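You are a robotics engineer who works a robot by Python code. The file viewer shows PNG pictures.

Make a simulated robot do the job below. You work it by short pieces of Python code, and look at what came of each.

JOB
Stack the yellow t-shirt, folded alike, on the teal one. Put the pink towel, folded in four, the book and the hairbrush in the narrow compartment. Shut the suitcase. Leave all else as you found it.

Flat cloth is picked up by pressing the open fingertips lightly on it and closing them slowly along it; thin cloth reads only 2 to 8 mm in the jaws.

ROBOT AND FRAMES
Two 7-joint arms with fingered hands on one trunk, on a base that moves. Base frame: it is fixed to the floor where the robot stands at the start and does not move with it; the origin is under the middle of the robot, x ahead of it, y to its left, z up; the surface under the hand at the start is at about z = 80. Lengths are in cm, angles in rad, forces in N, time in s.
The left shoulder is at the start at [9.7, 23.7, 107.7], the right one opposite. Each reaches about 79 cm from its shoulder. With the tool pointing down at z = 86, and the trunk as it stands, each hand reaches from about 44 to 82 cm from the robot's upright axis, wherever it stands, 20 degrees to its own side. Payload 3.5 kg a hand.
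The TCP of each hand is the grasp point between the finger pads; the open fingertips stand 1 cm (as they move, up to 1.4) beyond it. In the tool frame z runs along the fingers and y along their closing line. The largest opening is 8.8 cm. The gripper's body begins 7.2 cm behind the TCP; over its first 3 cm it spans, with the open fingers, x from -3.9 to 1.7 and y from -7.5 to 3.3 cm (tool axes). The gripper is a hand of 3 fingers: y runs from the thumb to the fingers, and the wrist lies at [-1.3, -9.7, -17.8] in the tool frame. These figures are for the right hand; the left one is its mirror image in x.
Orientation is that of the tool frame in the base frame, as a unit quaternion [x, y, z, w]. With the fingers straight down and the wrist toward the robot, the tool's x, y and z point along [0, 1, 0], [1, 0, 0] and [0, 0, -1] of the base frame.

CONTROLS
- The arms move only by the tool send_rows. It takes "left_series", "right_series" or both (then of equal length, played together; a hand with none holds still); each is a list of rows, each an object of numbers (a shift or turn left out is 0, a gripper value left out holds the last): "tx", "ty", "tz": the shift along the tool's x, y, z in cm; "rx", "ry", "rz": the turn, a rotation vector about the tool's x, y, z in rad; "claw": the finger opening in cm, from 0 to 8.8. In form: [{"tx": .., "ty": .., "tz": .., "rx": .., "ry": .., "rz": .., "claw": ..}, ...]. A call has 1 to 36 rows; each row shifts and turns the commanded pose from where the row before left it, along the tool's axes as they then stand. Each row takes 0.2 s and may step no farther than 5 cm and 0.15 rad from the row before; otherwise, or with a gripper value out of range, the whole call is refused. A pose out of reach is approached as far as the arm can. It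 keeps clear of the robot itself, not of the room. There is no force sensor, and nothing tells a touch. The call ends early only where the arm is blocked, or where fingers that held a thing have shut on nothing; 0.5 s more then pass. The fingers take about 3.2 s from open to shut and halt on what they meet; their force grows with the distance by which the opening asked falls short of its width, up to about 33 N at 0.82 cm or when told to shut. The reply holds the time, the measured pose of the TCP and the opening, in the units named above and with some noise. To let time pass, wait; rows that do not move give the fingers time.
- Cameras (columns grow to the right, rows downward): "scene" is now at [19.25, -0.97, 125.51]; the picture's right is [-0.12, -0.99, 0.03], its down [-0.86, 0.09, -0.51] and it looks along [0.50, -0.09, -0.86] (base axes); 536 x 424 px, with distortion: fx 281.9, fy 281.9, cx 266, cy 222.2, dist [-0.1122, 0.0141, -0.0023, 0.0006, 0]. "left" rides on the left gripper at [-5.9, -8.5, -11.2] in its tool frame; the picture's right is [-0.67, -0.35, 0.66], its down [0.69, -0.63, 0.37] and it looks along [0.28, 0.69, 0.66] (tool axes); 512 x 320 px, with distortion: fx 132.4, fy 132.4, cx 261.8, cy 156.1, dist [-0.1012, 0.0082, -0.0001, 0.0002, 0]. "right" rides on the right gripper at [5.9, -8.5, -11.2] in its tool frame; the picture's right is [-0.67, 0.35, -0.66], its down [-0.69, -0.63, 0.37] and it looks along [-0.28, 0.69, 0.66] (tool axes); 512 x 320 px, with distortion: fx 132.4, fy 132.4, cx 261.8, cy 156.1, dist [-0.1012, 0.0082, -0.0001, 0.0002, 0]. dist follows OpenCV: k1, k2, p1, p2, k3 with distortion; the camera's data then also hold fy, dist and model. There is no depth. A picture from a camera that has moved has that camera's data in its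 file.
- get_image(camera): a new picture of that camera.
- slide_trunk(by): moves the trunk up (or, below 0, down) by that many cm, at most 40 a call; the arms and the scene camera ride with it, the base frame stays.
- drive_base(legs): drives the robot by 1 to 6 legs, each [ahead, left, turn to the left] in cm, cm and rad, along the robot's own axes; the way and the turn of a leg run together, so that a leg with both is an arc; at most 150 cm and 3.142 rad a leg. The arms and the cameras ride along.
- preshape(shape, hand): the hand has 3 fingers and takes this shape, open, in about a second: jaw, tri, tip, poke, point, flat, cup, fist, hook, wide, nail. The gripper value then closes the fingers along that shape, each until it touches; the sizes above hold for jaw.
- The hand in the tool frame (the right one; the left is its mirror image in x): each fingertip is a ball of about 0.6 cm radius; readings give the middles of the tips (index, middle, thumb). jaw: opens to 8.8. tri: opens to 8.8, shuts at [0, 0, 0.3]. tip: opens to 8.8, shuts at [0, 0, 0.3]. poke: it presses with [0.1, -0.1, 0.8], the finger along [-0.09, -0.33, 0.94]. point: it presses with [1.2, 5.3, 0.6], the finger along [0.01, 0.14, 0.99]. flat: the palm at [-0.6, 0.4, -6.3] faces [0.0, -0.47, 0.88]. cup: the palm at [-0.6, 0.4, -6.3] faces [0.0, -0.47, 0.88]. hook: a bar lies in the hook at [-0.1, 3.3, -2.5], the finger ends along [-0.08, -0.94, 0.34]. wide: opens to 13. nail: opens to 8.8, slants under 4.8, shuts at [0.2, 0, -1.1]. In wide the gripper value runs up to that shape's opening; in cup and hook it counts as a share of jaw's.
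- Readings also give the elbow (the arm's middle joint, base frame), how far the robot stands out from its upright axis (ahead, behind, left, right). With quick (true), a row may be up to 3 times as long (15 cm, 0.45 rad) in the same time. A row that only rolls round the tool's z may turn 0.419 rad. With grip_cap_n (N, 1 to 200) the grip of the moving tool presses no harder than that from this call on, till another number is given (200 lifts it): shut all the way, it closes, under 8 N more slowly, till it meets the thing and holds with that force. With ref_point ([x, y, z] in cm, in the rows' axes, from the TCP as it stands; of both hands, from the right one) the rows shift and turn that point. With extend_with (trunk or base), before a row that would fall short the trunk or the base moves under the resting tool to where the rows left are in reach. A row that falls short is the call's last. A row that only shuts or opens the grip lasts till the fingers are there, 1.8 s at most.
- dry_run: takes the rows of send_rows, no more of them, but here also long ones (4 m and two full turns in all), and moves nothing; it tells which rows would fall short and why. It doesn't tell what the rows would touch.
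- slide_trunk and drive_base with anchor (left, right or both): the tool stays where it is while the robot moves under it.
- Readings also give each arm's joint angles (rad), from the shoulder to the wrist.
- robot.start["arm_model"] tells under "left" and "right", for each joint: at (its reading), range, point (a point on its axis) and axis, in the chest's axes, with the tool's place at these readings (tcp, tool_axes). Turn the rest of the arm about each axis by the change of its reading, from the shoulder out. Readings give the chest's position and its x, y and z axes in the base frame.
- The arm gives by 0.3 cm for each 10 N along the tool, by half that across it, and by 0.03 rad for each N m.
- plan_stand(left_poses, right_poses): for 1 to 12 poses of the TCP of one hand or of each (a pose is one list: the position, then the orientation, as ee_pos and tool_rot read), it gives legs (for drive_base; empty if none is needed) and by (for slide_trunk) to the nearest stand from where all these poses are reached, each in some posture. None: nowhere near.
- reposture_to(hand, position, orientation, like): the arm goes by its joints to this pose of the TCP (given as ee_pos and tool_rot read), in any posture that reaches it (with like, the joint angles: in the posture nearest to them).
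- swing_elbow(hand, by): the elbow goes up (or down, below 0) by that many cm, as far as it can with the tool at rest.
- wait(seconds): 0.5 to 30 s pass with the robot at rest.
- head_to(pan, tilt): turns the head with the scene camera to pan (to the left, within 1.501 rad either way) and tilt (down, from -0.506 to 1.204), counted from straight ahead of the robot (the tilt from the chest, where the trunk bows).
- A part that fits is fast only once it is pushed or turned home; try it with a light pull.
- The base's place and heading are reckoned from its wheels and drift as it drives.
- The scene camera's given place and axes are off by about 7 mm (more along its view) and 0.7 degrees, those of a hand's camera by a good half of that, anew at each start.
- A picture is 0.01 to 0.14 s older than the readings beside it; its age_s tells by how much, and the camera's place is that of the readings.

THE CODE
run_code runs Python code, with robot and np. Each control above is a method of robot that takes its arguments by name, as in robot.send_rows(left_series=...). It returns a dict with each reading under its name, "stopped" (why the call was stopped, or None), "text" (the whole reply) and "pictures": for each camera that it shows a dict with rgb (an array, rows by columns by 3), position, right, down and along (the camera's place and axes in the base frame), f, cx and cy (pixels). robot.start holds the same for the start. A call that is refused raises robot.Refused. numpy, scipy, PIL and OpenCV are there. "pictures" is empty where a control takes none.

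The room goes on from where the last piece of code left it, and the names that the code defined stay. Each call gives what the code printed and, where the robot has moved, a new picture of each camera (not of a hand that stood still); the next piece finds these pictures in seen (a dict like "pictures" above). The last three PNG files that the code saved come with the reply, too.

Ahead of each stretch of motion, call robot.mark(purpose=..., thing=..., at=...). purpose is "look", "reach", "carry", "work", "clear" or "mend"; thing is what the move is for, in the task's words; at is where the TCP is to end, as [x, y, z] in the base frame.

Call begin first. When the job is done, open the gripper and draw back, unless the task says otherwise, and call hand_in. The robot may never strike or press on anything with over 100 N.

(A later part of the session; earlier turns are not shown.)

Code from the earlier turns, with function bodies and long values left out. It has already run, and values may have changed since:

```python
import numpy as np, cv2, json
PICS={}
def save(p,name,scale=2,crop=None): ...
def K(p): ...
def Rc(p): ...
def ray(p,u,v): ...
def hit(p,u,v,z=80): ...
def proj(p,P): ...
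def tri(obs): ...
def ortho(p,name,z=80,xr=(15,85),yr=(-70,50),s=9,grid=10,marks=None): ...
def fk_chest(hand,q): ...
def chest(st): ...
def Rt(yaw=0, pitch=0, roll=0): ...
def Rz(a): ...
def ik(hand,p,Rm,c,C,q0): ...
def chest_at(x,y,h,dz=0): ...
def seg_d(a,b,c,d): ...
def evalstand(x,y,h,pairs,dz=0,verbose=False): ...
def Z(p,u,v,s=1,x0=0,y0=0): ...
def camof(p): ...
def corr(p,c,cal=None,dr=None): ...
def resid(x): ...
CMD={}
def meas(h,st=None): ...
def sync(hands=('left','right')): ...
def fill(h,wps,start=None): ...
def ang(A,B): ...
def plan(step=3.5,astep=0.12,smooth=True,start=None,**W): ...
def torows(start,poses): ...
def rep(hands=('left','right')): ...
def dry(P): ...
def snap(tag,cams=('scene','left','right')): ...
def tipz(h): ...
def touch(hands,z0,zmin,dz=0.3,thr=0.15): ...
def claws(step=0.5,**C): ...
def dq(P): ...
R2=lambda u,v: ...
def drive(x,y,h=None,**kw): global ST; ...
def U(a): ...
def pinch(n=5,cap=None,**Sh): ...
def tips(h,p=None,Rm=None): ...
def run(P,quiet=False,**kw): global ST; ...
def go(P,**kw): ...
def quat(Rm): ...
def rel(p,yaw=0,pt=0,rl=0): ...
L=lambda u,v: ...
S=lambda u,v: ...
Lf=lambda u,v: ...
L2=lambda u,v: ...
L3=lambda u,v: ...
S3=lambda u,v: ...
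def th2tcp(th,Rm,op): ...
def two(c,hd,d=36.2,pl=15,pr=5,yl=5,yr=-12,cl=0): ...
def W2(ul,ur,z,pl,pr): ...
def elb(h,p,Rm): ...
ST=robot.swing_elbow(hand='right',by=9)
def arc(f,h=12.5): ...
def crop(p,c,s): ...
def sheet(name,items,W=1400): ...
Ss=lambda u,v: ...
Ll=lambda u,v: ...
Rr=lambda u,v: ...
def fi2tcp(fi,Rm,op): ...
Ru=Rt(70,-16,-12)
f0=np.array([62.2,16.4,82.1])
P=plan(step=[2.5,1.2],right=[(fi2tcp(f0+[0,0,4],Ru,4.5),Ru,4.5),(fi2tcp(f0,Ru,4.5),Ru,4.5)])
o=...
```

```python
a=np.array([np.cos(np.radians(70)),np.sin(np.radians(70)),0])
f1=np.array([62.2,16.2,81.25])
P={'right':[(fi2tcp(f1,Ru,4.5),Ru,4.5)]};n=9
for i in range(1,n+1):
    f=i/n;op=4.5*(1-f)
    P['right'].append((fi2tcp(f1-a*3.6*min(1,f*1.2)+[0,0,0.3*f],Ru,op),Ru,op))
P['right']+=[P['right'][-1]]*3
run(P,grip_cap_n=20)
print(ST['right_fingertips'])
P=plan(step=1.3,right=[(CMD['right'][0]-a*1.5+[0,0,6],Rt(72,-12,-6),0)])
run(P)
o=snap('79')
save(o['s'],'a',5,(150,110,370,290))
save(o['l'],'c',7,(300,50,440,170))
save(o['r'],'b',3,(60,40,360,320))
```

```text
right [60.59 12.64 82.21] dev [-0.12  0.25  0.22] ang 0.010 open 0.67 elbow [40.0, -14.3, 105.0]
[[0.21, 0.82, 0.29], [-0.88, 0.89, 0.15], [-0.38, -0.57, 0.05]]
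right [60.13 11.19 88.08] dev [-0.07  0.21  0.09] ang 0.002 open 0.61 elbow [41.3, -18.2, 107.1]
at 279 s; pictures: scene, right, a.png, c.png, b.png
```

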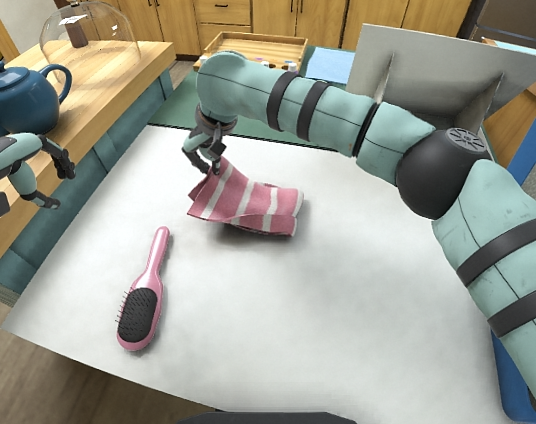

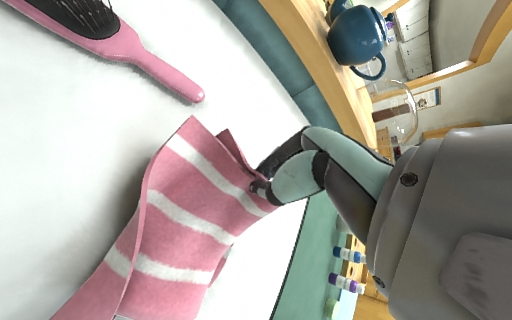

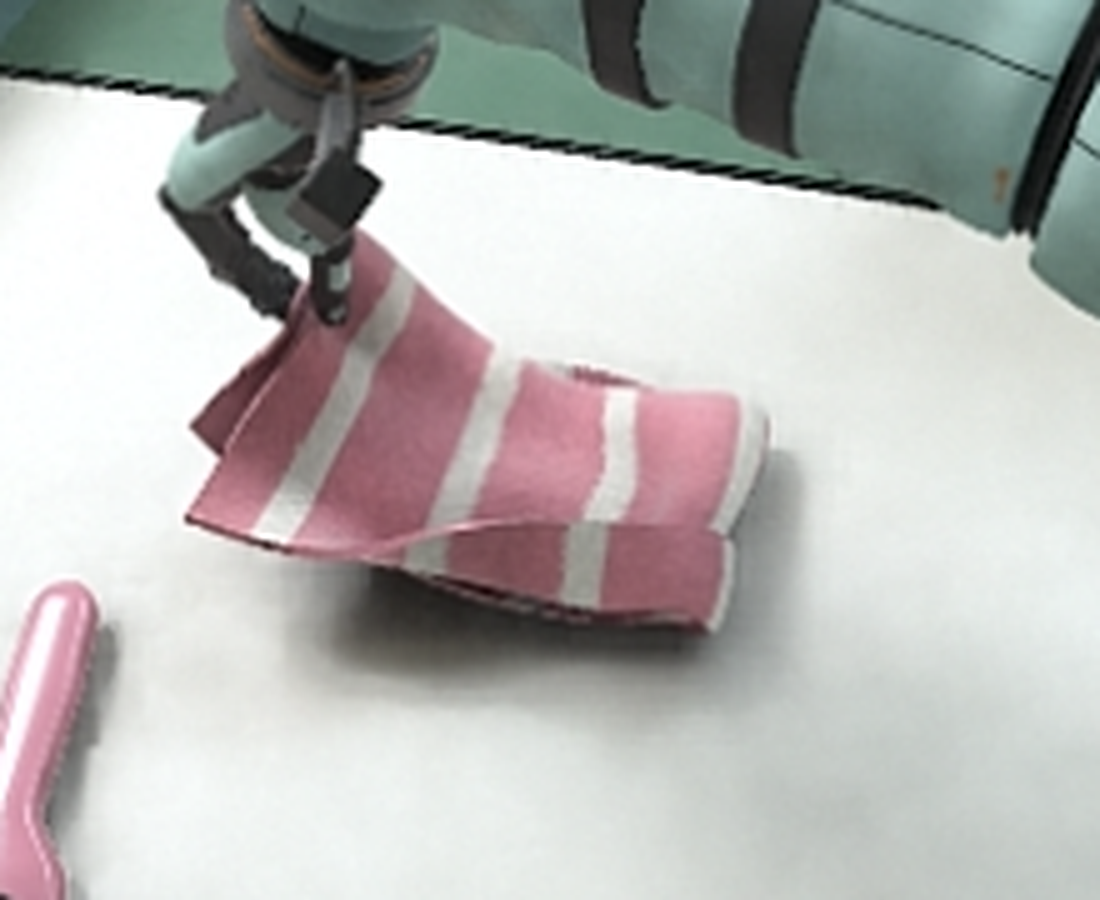

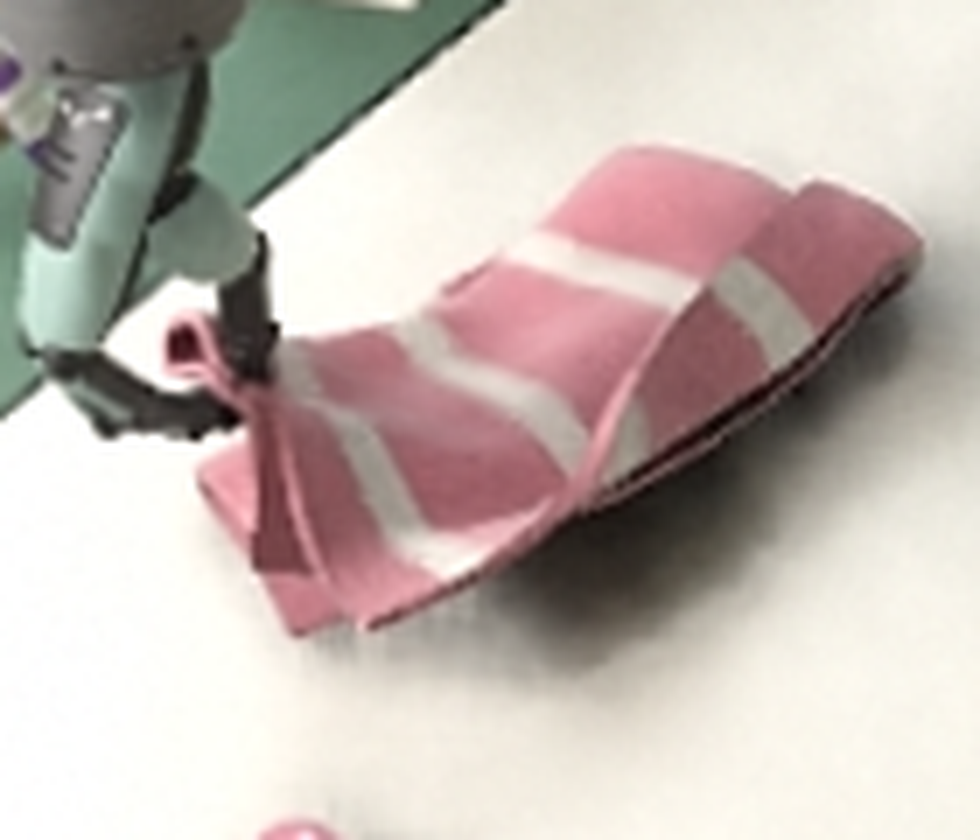

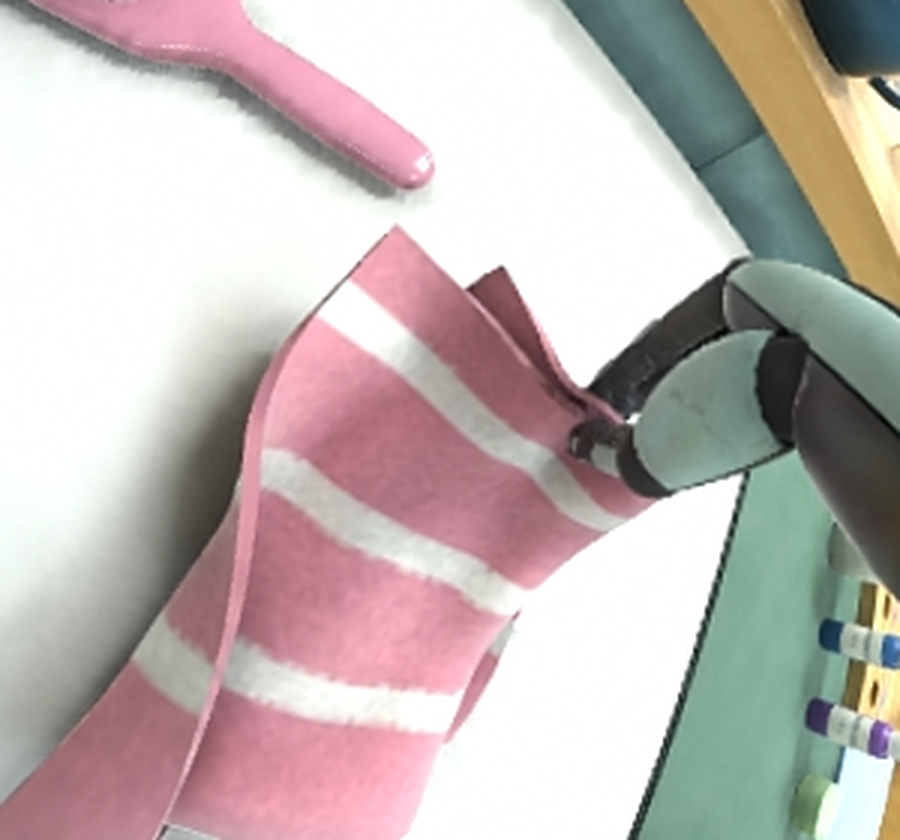

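```python
robot.mark(purpose='mend',thing='pink towel',at=[52.5,-22.5,82.6])
W=[((59,6,95),Rt(72,-5,-3),0),((56.5,-5,99),Rt(70,5),0),((53.8,-16.5,93.5),Rt(66,12),0),((52.3,-22.5,84.5),Rt(62,15),0)]
P=plan(step=2.4,right=W)
go(P)
o=snap('80')
save(o['s'],'a',4,(150,130,430,290))
ortho(o['s'],'b',81.3,(40,72),(-35,25),16,5)
save(o['r'],'c',4,(120,60,360,300))
```

```text
right [ 52.45 -22.25  84.57] dev [0.15 0.25 0.07] ang 0.007 open 0.58 elbow [23.8, -52.2, 102.2]
at 284 s; pictures: scene, right, a.png, b.png, c.png
```

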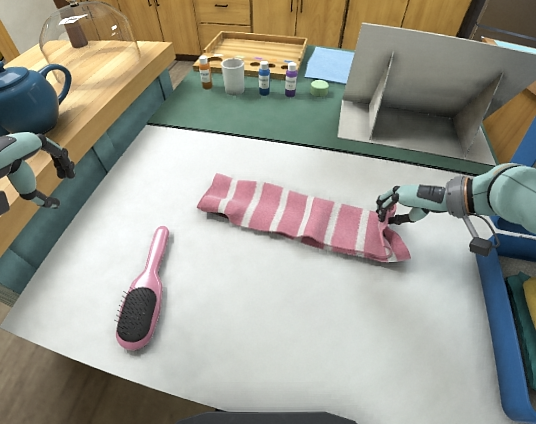

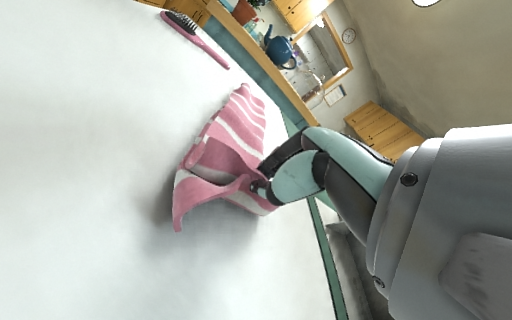

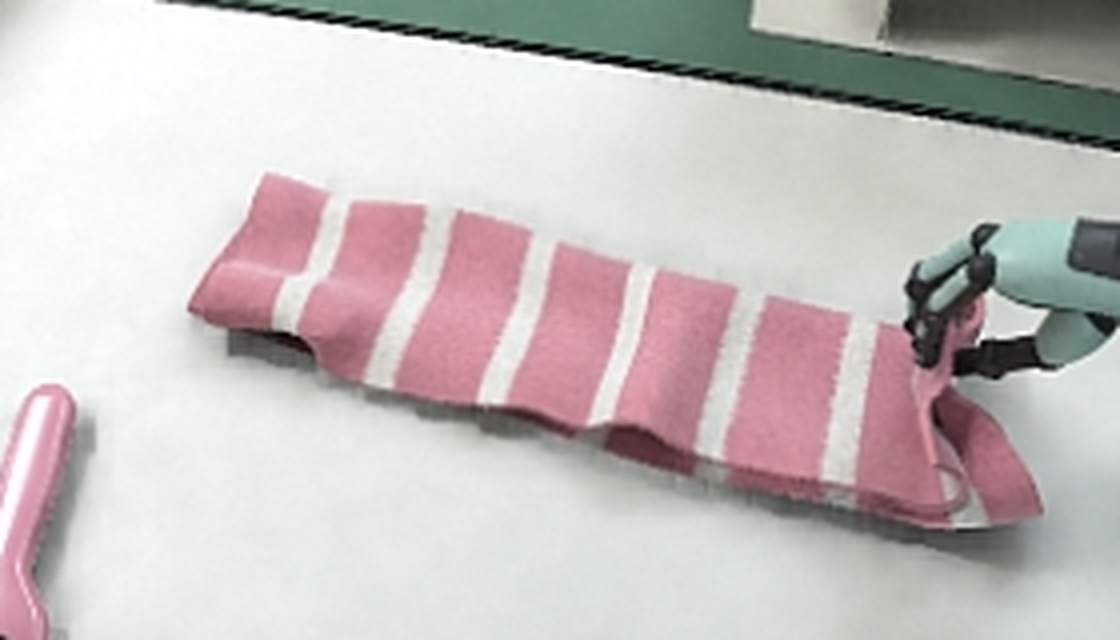

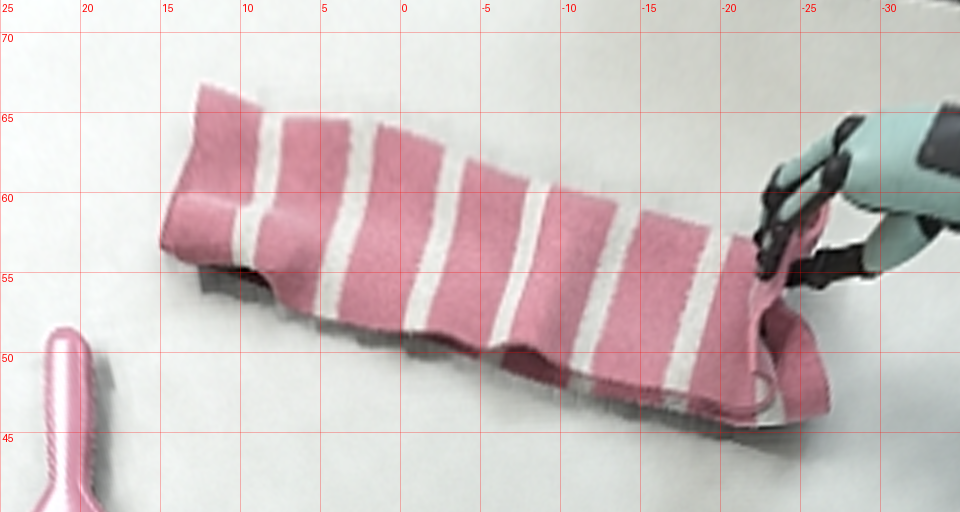

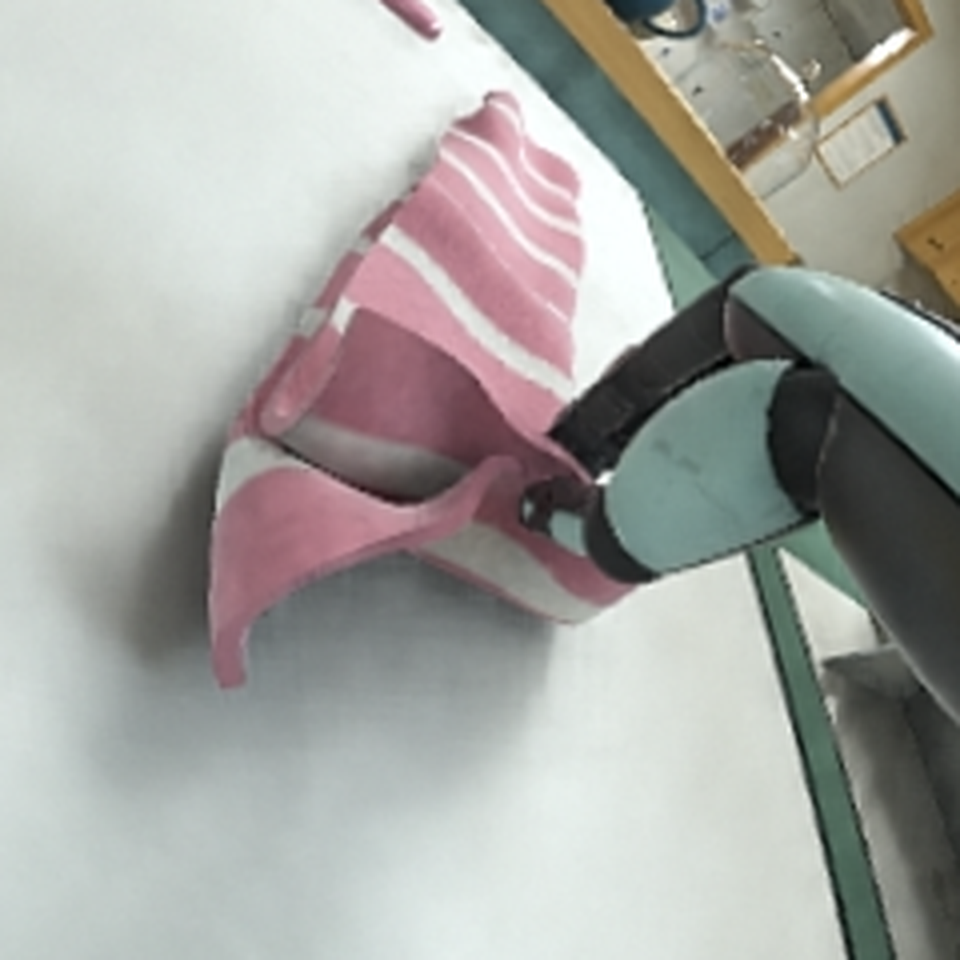

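```python
p0=np.array([51.8,-24.8,82.6]);Rq=Rt(60,15);a=np.array([np.cos(np.radians(60)),np.sin(np.radians(60)),0])
W=[(p0,Rq,0),(p0-0.6*a+[0,0,0.4],Rq,3.0),(p0-2.0*a+[0,0,3.5],Rt(55,12),3.4),((45,-25,90),Rt(20,12),3.4),((44,-23.5,90),Rt(0,15),3.4)]
pl=CMD['left'][0]
WL=[(pl,None,None),(pl,None,None),(pl+[1,-3,-2],None,None),((50,17,93),Rt(-5,15),4),((53.5,13,89),Rt(-5,20),4.5)]
P=plan(step=[1.2,0.25,1.2,2.5,2.5],smooth=False,right=W,left=WL)
go(P)
o=snap('81')
save(o['s'],'a',4,(150,130,430,290))
save(o['l'],'b',5,(210,90,410,260))
save(o['r'],'c',5,(130,90,330,260))
```

```text
NOT RUN: right hand would fall short: row 17, 18, 19 (row 17: joint 4 at its end (1 is at the shoulder); short by 0.7 cm and 0.122 rad; the last pose is in reach with the trunk moved by 5.0 cm; with extend_with the robot looks for a place from which the rows are in rea
at 284 s; pictures: scene, a.png, b.png, c.png
```

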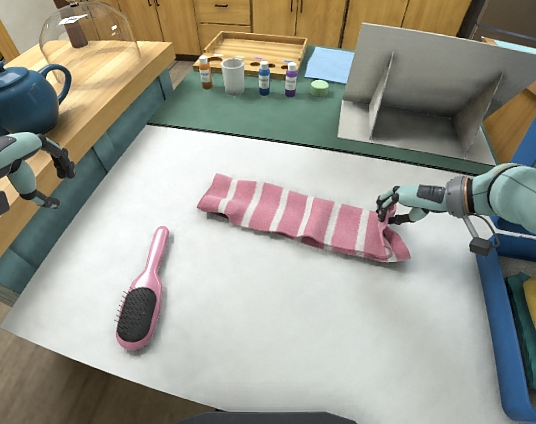

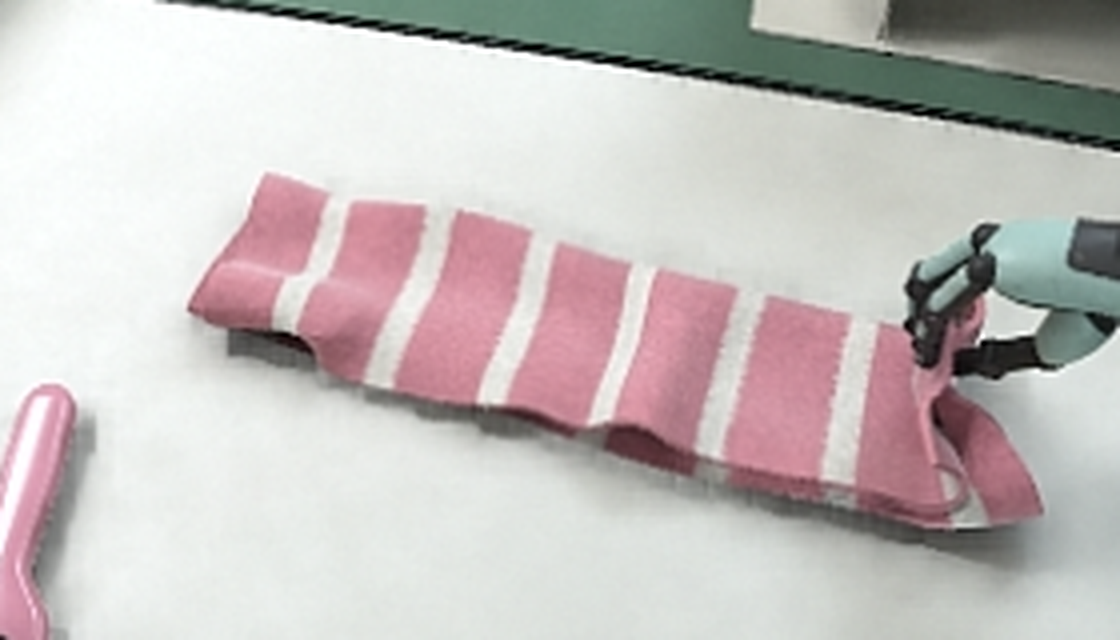

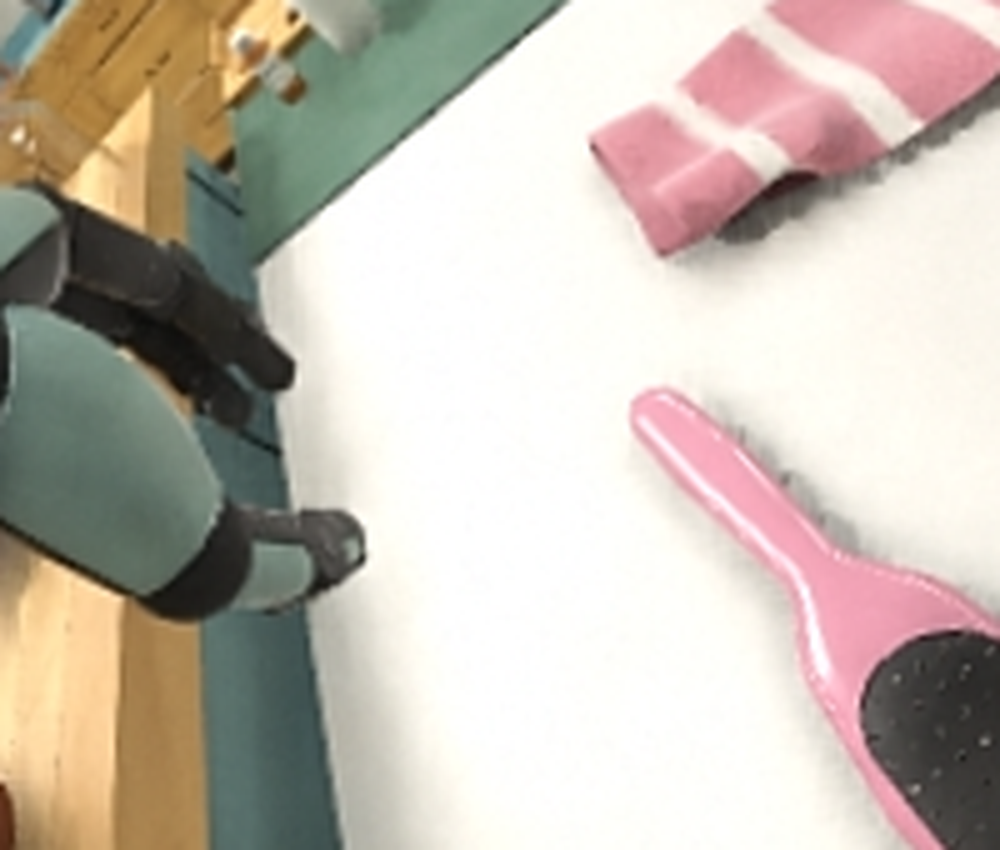

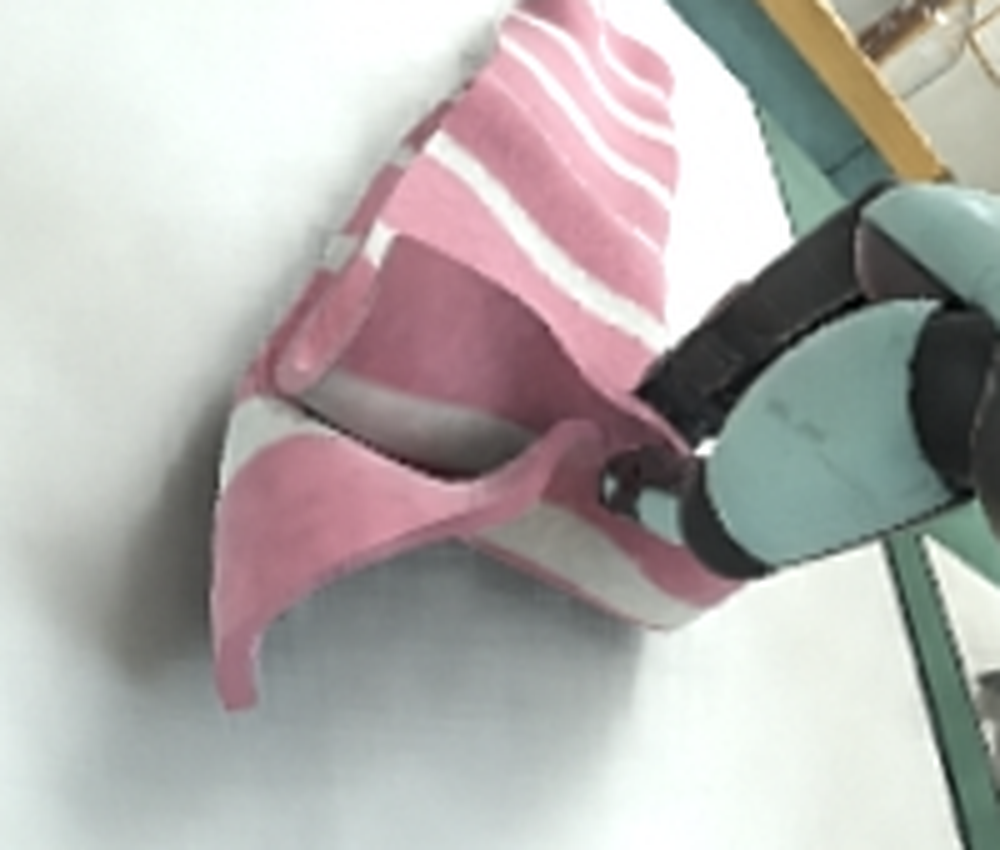

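```python
p0=np.array([53,-24.8,82.6])
W=[(p0,Rq,0),(p0-0.6*a+[0,0,0.4],Rq,3.0),(p0-2.0*a+[0,0,3.5],Rt(55,12),3.4),((49,-26.5,90),Rt(25,10),3.4),((47.5,-26,89),Rt(0,10),3.4)]
P=plan(step=[1.2,0.25,1.2,2.5,2.5],smooth=False,right=W,left=WL)
if go(P):
    o=snap('81')
    save(o['s'],'a',4,(150,130,430,290))
    save(o['l'],'b',5,(210,90,410,260))
    save(o['r'],'c',5,(130,90,330,260))
```

```text
right [ 47.6  -25.78  89.11] dev [0.1  0.22 0.11] ang 0.009 open 3.35 elbow [22.7, -53.2, 106.7]
left [53.29 13.01 89.05] dev [-0.21  0.01  0.05] ang 0.005 open 4.39 elbow [30.8, 43.4, 103.5]
at 288 s; pictures: scene, right, left, a.png, b.png, c.png
```

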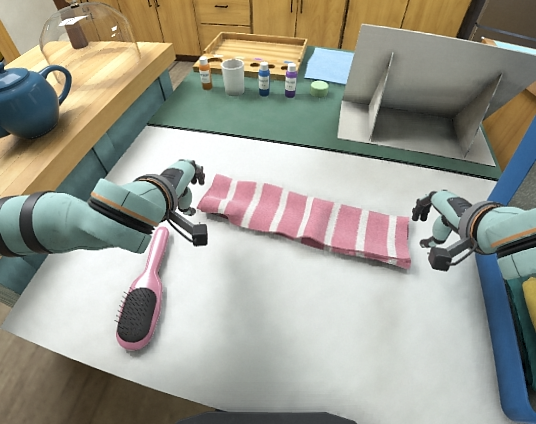

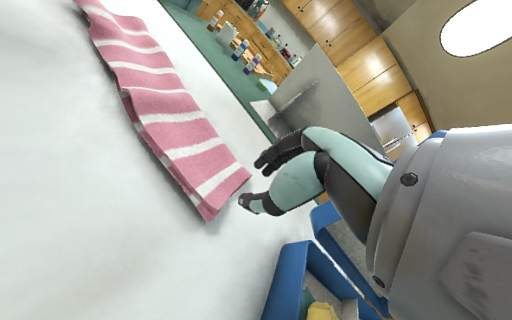

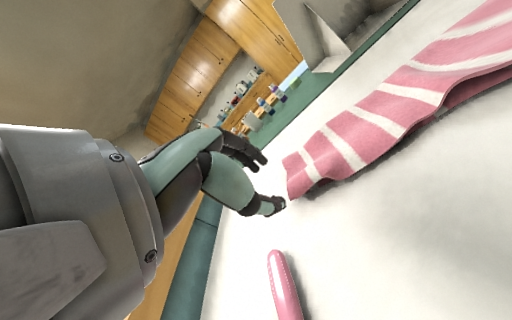

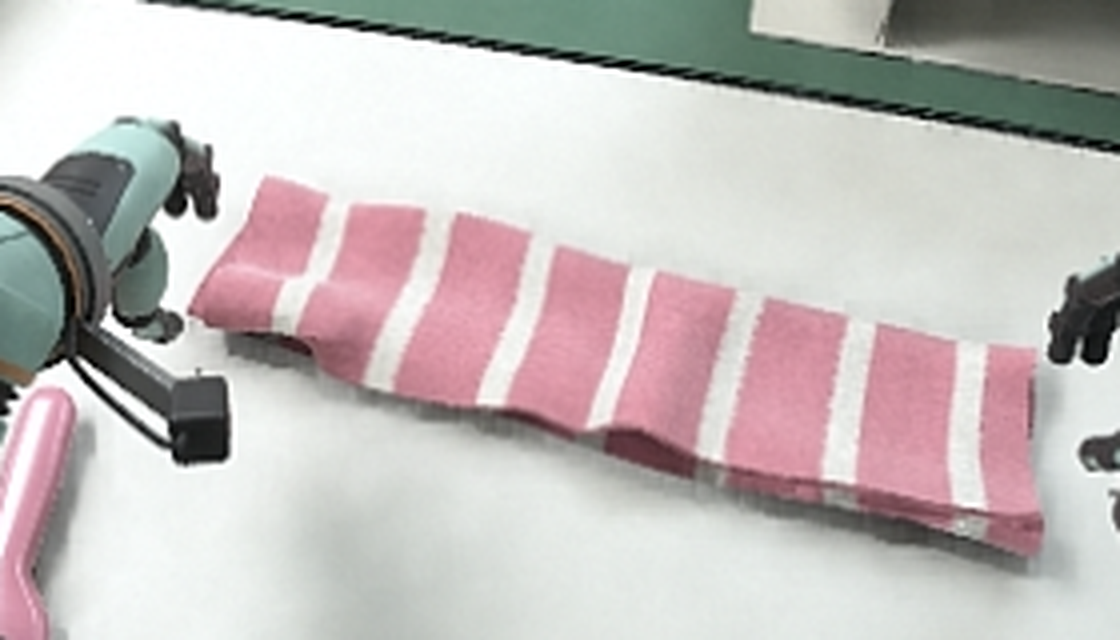

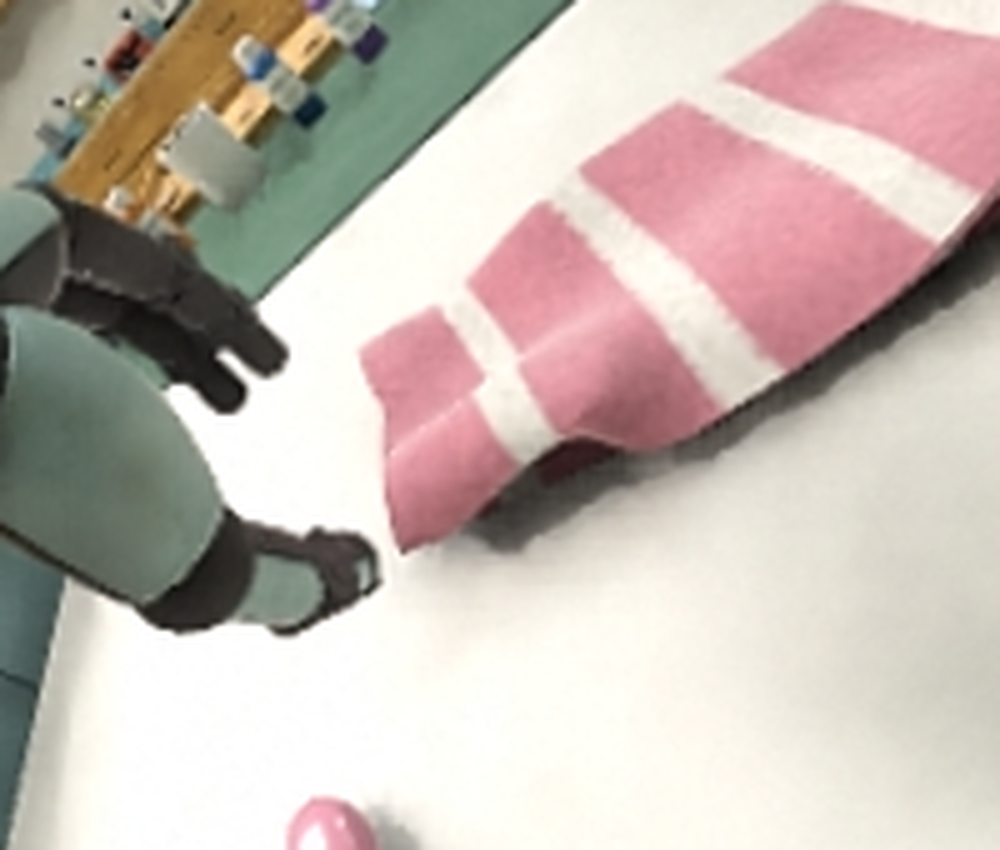

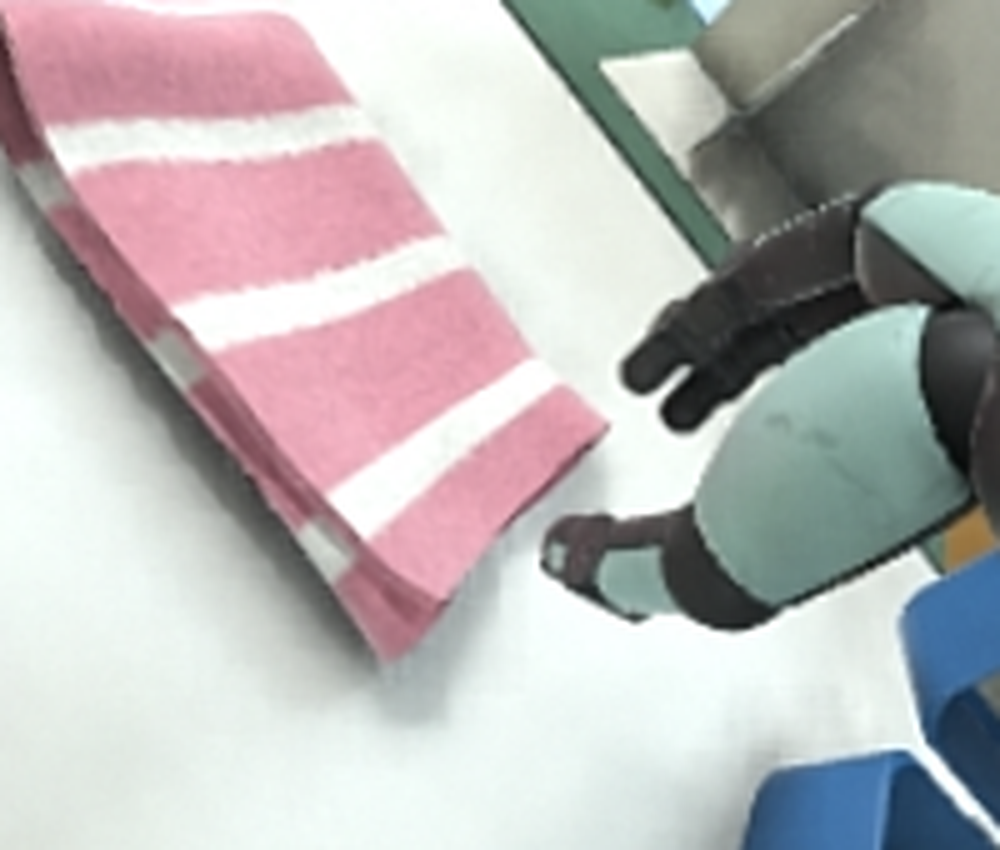

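```python
Ss=lambda u,v:Z(o['s'],u,v,4,150,130);Ll=lambda u,v:Z(o['l'],u,v,5,210,90);Rr=lambda u,v:Z(o['r'],u,v,5,130,90)
print('B',tri([Ss(1043,515),Rr(447,600)]))
print('lower corner',tri([Ss(1036,556),Rr(388,662)]))
print('B stripe7',tri([Ss(985,511),Rr(368,541)]), 'lower',tri([Ss(985,540),Rr(333,585)]))
print('fold corner',tri([Ss(1035,349),Rr(608,427)]))
L80=lambda u,v:Z(PICS['l80'],u,v,5,210,90)
print('D',tri([Ss(190,313),Ll(403,553),L80(665,257)]))
print('D stripe1 L',tri([Ss(272,330),Ll(521,467),L80(765,187)]))
print('D stripe1 R',tri([Ss(296,332),Ll(563,438),L80(793,172)]))
print('stripe2',tri([Ss(364,385),Ll(720,413),L80(890,150)]))
print('ridge',tri([Ss(225,265),Ll(390,452),L80(655,192)]))
save(o['l'],'a',12,(275,160,355,215))
save(o['r'],'b',12,(180,175,250,235))
```

```text
B (array([ 45.06643174, -25.65414028,  83.44335207]), [0.0, 0.0])
lower corner (array([ 43.54779612, -25.48418434,  82.31222065]), [0.4, 0.6])
B stripe7 (array([ 45.48648666, -23.34363714,  82.75334716]), [0.6, 0.8]) lower (array([ 44.38928939, -23.38663331,  82.07207379]), [0.5, 0.8])
fold corner (array([ 56.27742692, -29.02842611,  80.98947911]), [0.5, 0.5])
D (array([56.31385342, 14.78551863, 81.2585082 ]), [0.9, 0.8, 0.3])
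D stripe1 L (array([54.36610733,  9.97750092, 82.56725294]), [1.1, 1.2, 0.3])
D stripe1 R (array([54.10986724,  8.70063085, 82.55508359]), [1.9, 1.8, 0.9])
stripe2 (array([52.20394304,  5.38251287, 81.2973331 ]), [0.7, 0.6, 0.3])
ridge (array([58.20476777, 12.88465904, 83.04410284]), [0.9, 0.9, 0.2])
at 288 s; pictures: a.png, b.png
```

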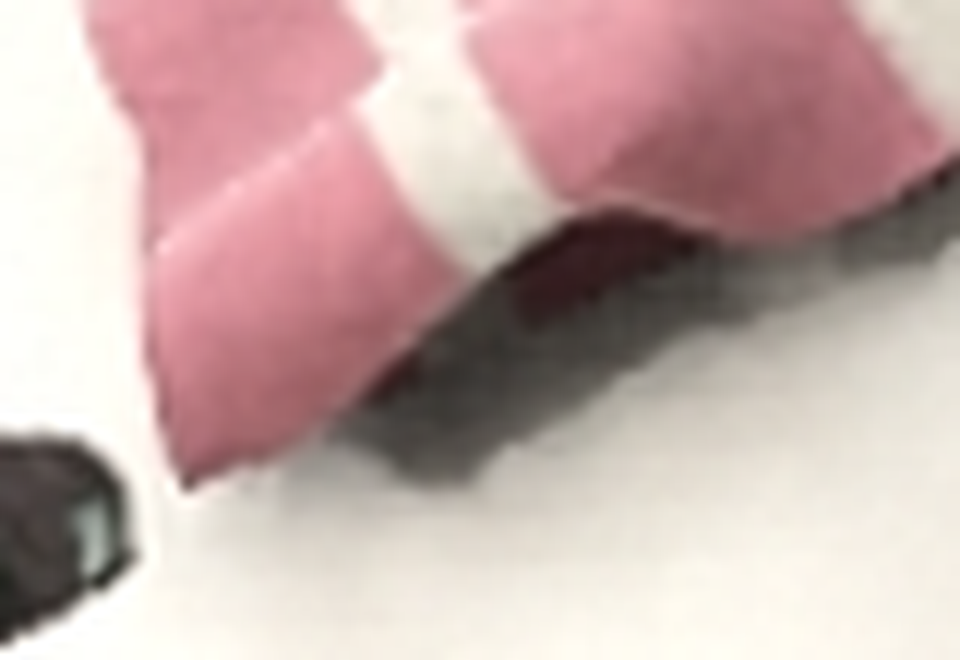

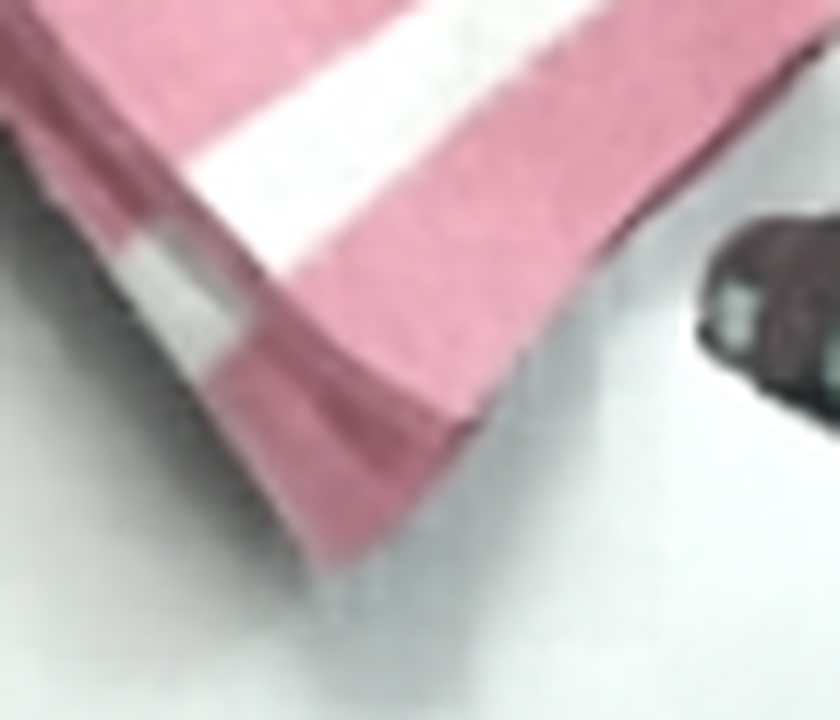

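```python
robot.mark(purpose='mend',thing='pink towel',at=[47,-24,84])
RL=Rt(-8,22);RR=Rt(8,20)
tl=[(52.9,11.2,84.5),(52.9,11.2,81.5),(56.2,10.9,81.5),(56.5,10.9,83.0)]
tr=[(43.6,-24.9,85),(43.6,-24.9,82.0),(46.7,-24.6,81.9),(47.0,-24.6,83.4)]
WL=[(th2tcp(t,RL,4.5),RL,4.5) for t in tl];WR=[(th2tcp(t,RR,4.0),RR,4.0) for t in tr]
P=plan(step=[2,1.2,0.8,0.8],smooth=False,left=WL,right=WR)
if go(P):
    o=snap('82')
    save(o['s'],'a',4,(150,130,470,290))
    save(o['l'],'b',7,(210,110,360,240))
    save(o['r'],'c',7,(170,110,320,240))
```

```text
NOT RUN: right hand would fall short: row 2, 3 (row 2: joint 4 at its end (1 is at the shoulder); short by 1.1 cm and 0.07 rad; another posture of the arm reaches the last pose; with extend_with the robot looks for a place from which the rows are in reach)
at 288 s; pictures: scene
```

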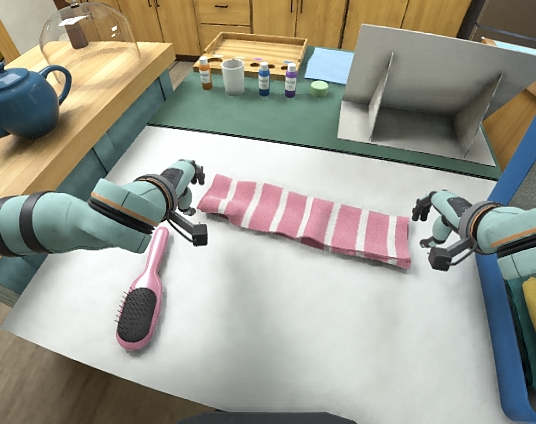

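```python
RR=Rt(14,15)
WR=[(th2tcp(t,RR,4.0),RR,4.0) for t in tr]
P=plan(step=[2,1.2,0.8,0.8],smooth=False,left=WL,right=WR)
if go(P):
    o=snap('82')
    save(o['s'],'a',4,(150,130,470,290))
    save(o['l'],'b',7,(210,110,360,240))
    save(o['r'],'c',7,(170,110,320,240))
```

```text
left [58.95 10.57 84.38] dev [-0.13  0.03  0.  ] ang 0.007 open 4.4 elbow [32.6, 40.5, 100.6]
right [ 49.52 -23.78  84.46] dev [0.08 0.21 0.08] ang 0.007 open 3.95 elbow [19.4, -51.3, 94.3]
at 292 s; pictures: scene, right, left, a.png, b.png, c.png
```

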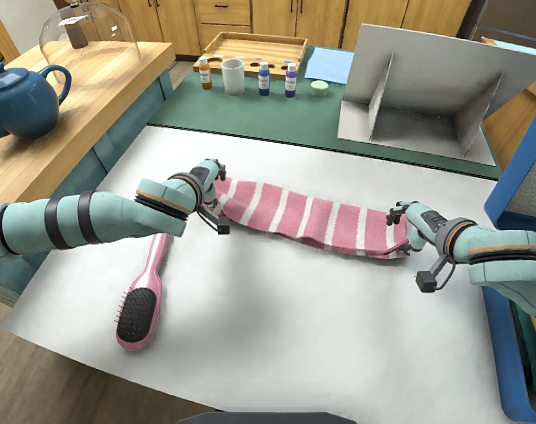

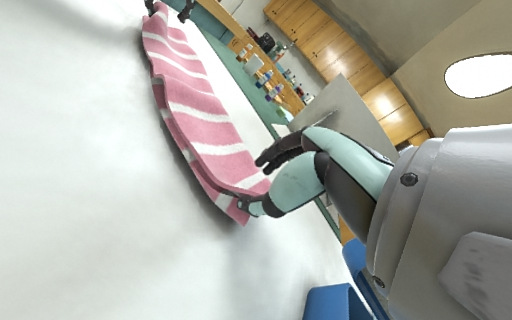

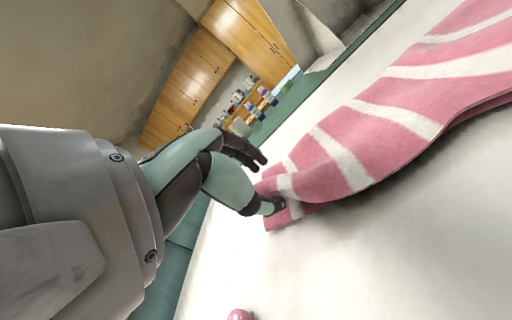

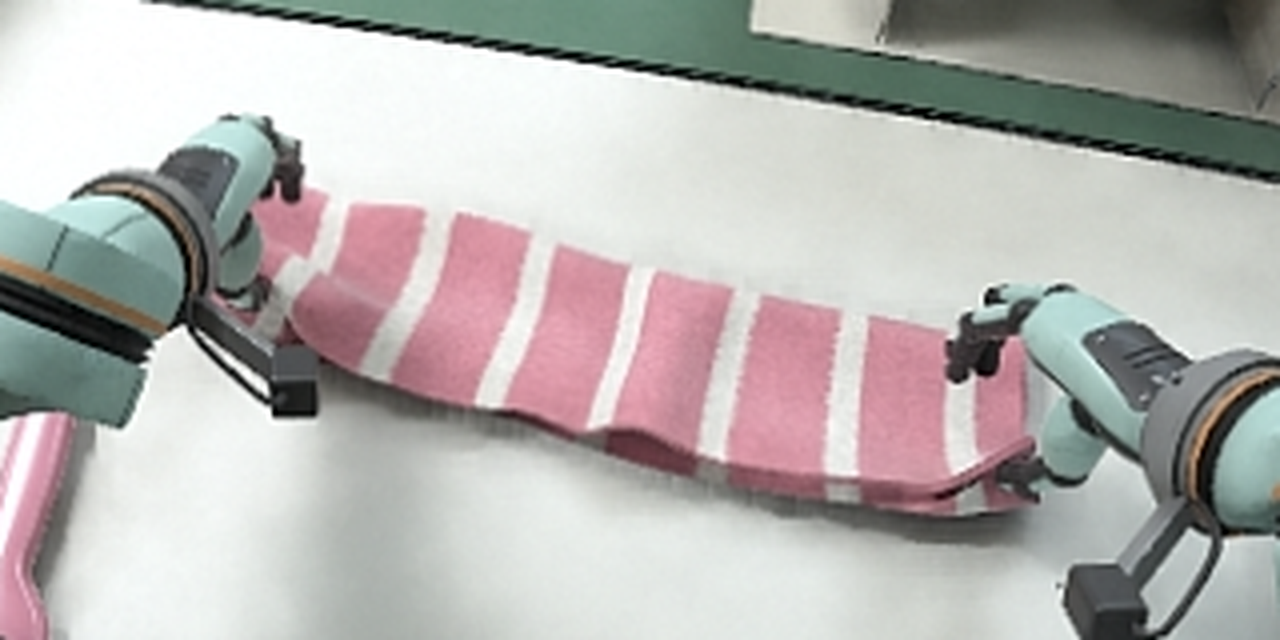

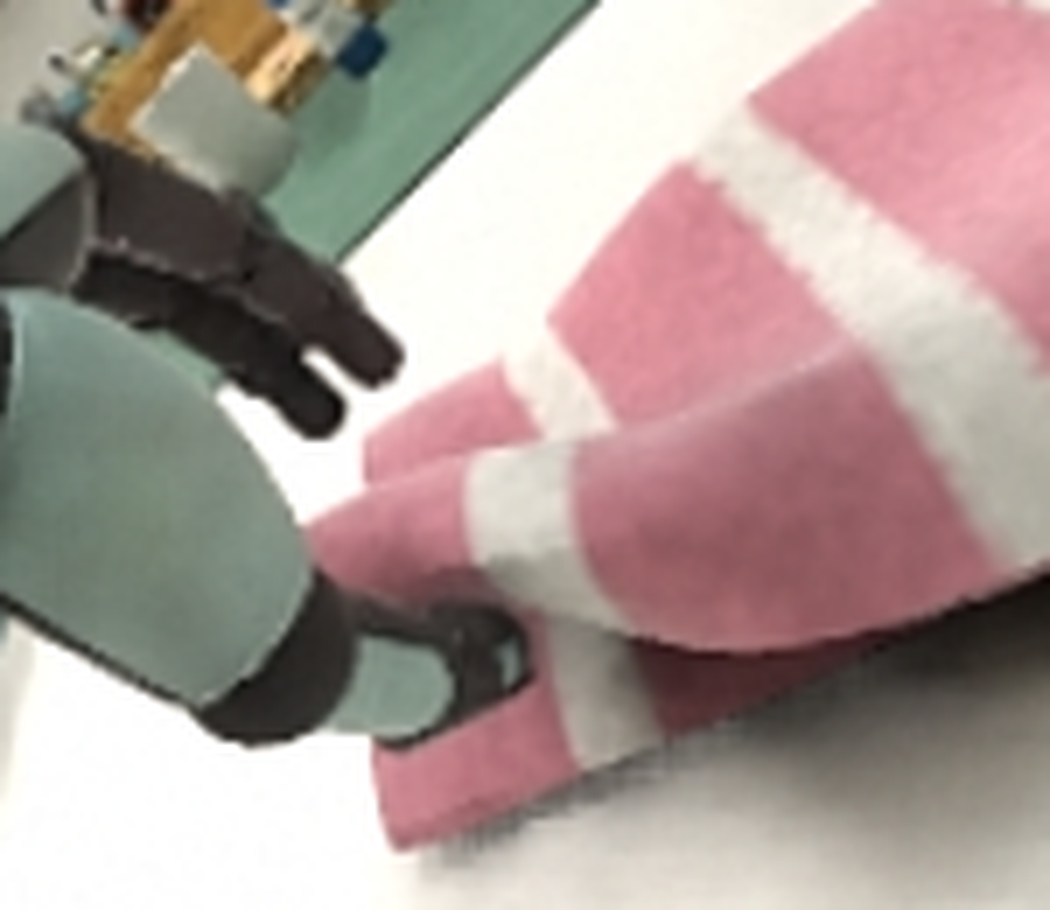

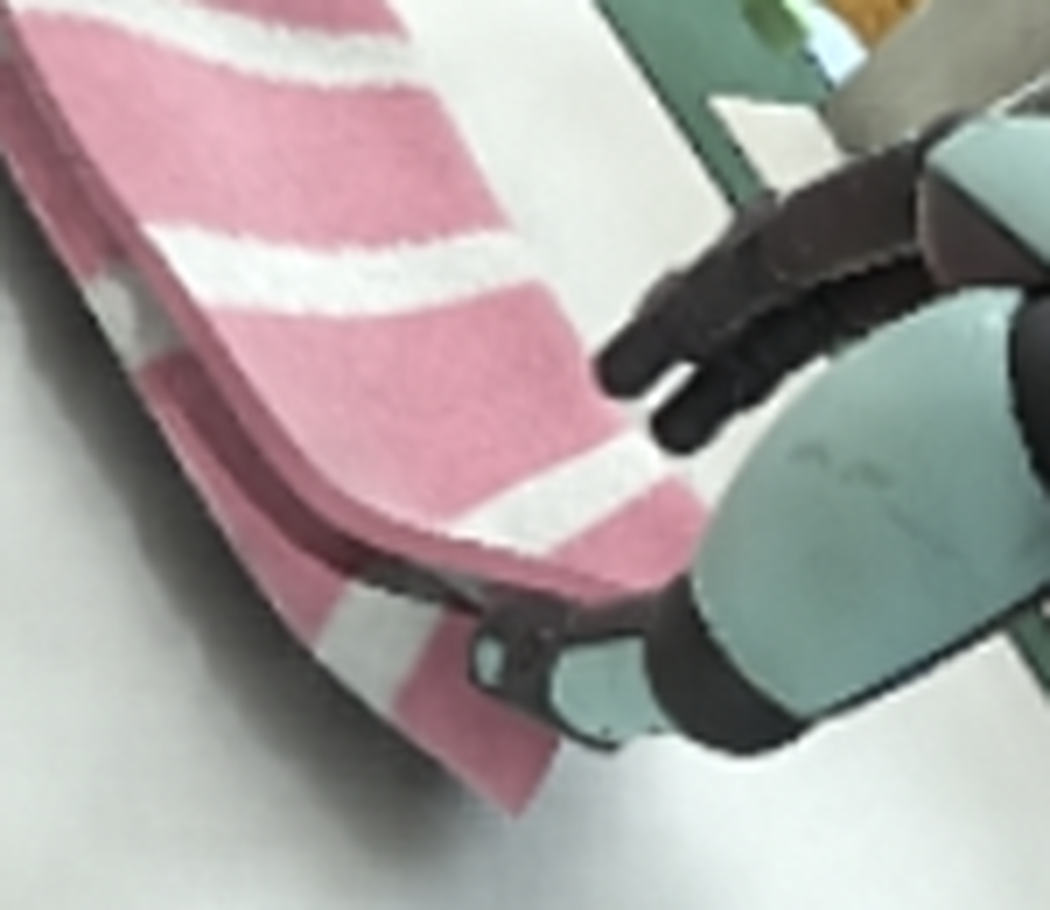

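```python
n=8;P={'left':[],'right':[]}
for i in range(1,n+1):
    f=i/n
    P['left'].append((th2tcp(np.array(tl[-1])+np.array([0.9,0,0.1])*f,RL,4.5*(1-f)),RL,4.5*(1-f)))
    P['right'].append((th2tcp(np.array(tr[-1])+np.array([1.2,0,0.1])*f,RR,4.0*(1-f)),RR,4.0*(1-f)))
for h in P: P[h]+=[P[h][-1]]*3
run(P,grip_cap_n=20)
print(ST['left_fingertips'],ST['right_fingertips'])
P=plan(step=1.2,left=[(CMD['left'][0]+[0.5,0,4],RL,0)],right=[(CMD['right'][0]+[1.0,0,4],Rt(5,15),0)])
run(P)
o=snap('83')
save(o['s'],'a',4,(150,130,470,290))
save(o['l'],'b',7,(210,110,360,240))
save(o['r'],'c',7,(170,110,320,240))
```

```text
left [57.86 10.92 83.64] dev [-0.05  0.09  0.01] ang 0.007 open 0.0 elbow [32.0, 41.0, 100.0]
right [ 48.88 -24.27  84.  ] dev [0.12 0.19 0.03] ang 0.007 open 0.0 elbow [18.4, -51.7, 94.5]
[[-0.63, 0.18, 0.27], [1.09, 0.13, 0.5], [0.1, -1.19, 0.33]] [[0.57, 0.08, 0.28], [-0.83, 0.15, 0.31], [-0.13, -0.73, 0.38]]
left [58.35 10.92 87.62] dev [-0.06  0.09 -0.01] ang 0.007 open 0.0 elbow [32.5, 41.2, 102.1]
right [ 49.9  -24.31  88.04] dev [0.14 0.15 0.07] ang 0.006 open 0.0 elbow [22.0, -50.7, 95.2]
at 296 s; pictures: scene, right, left, a.png, b.png, c.png
```

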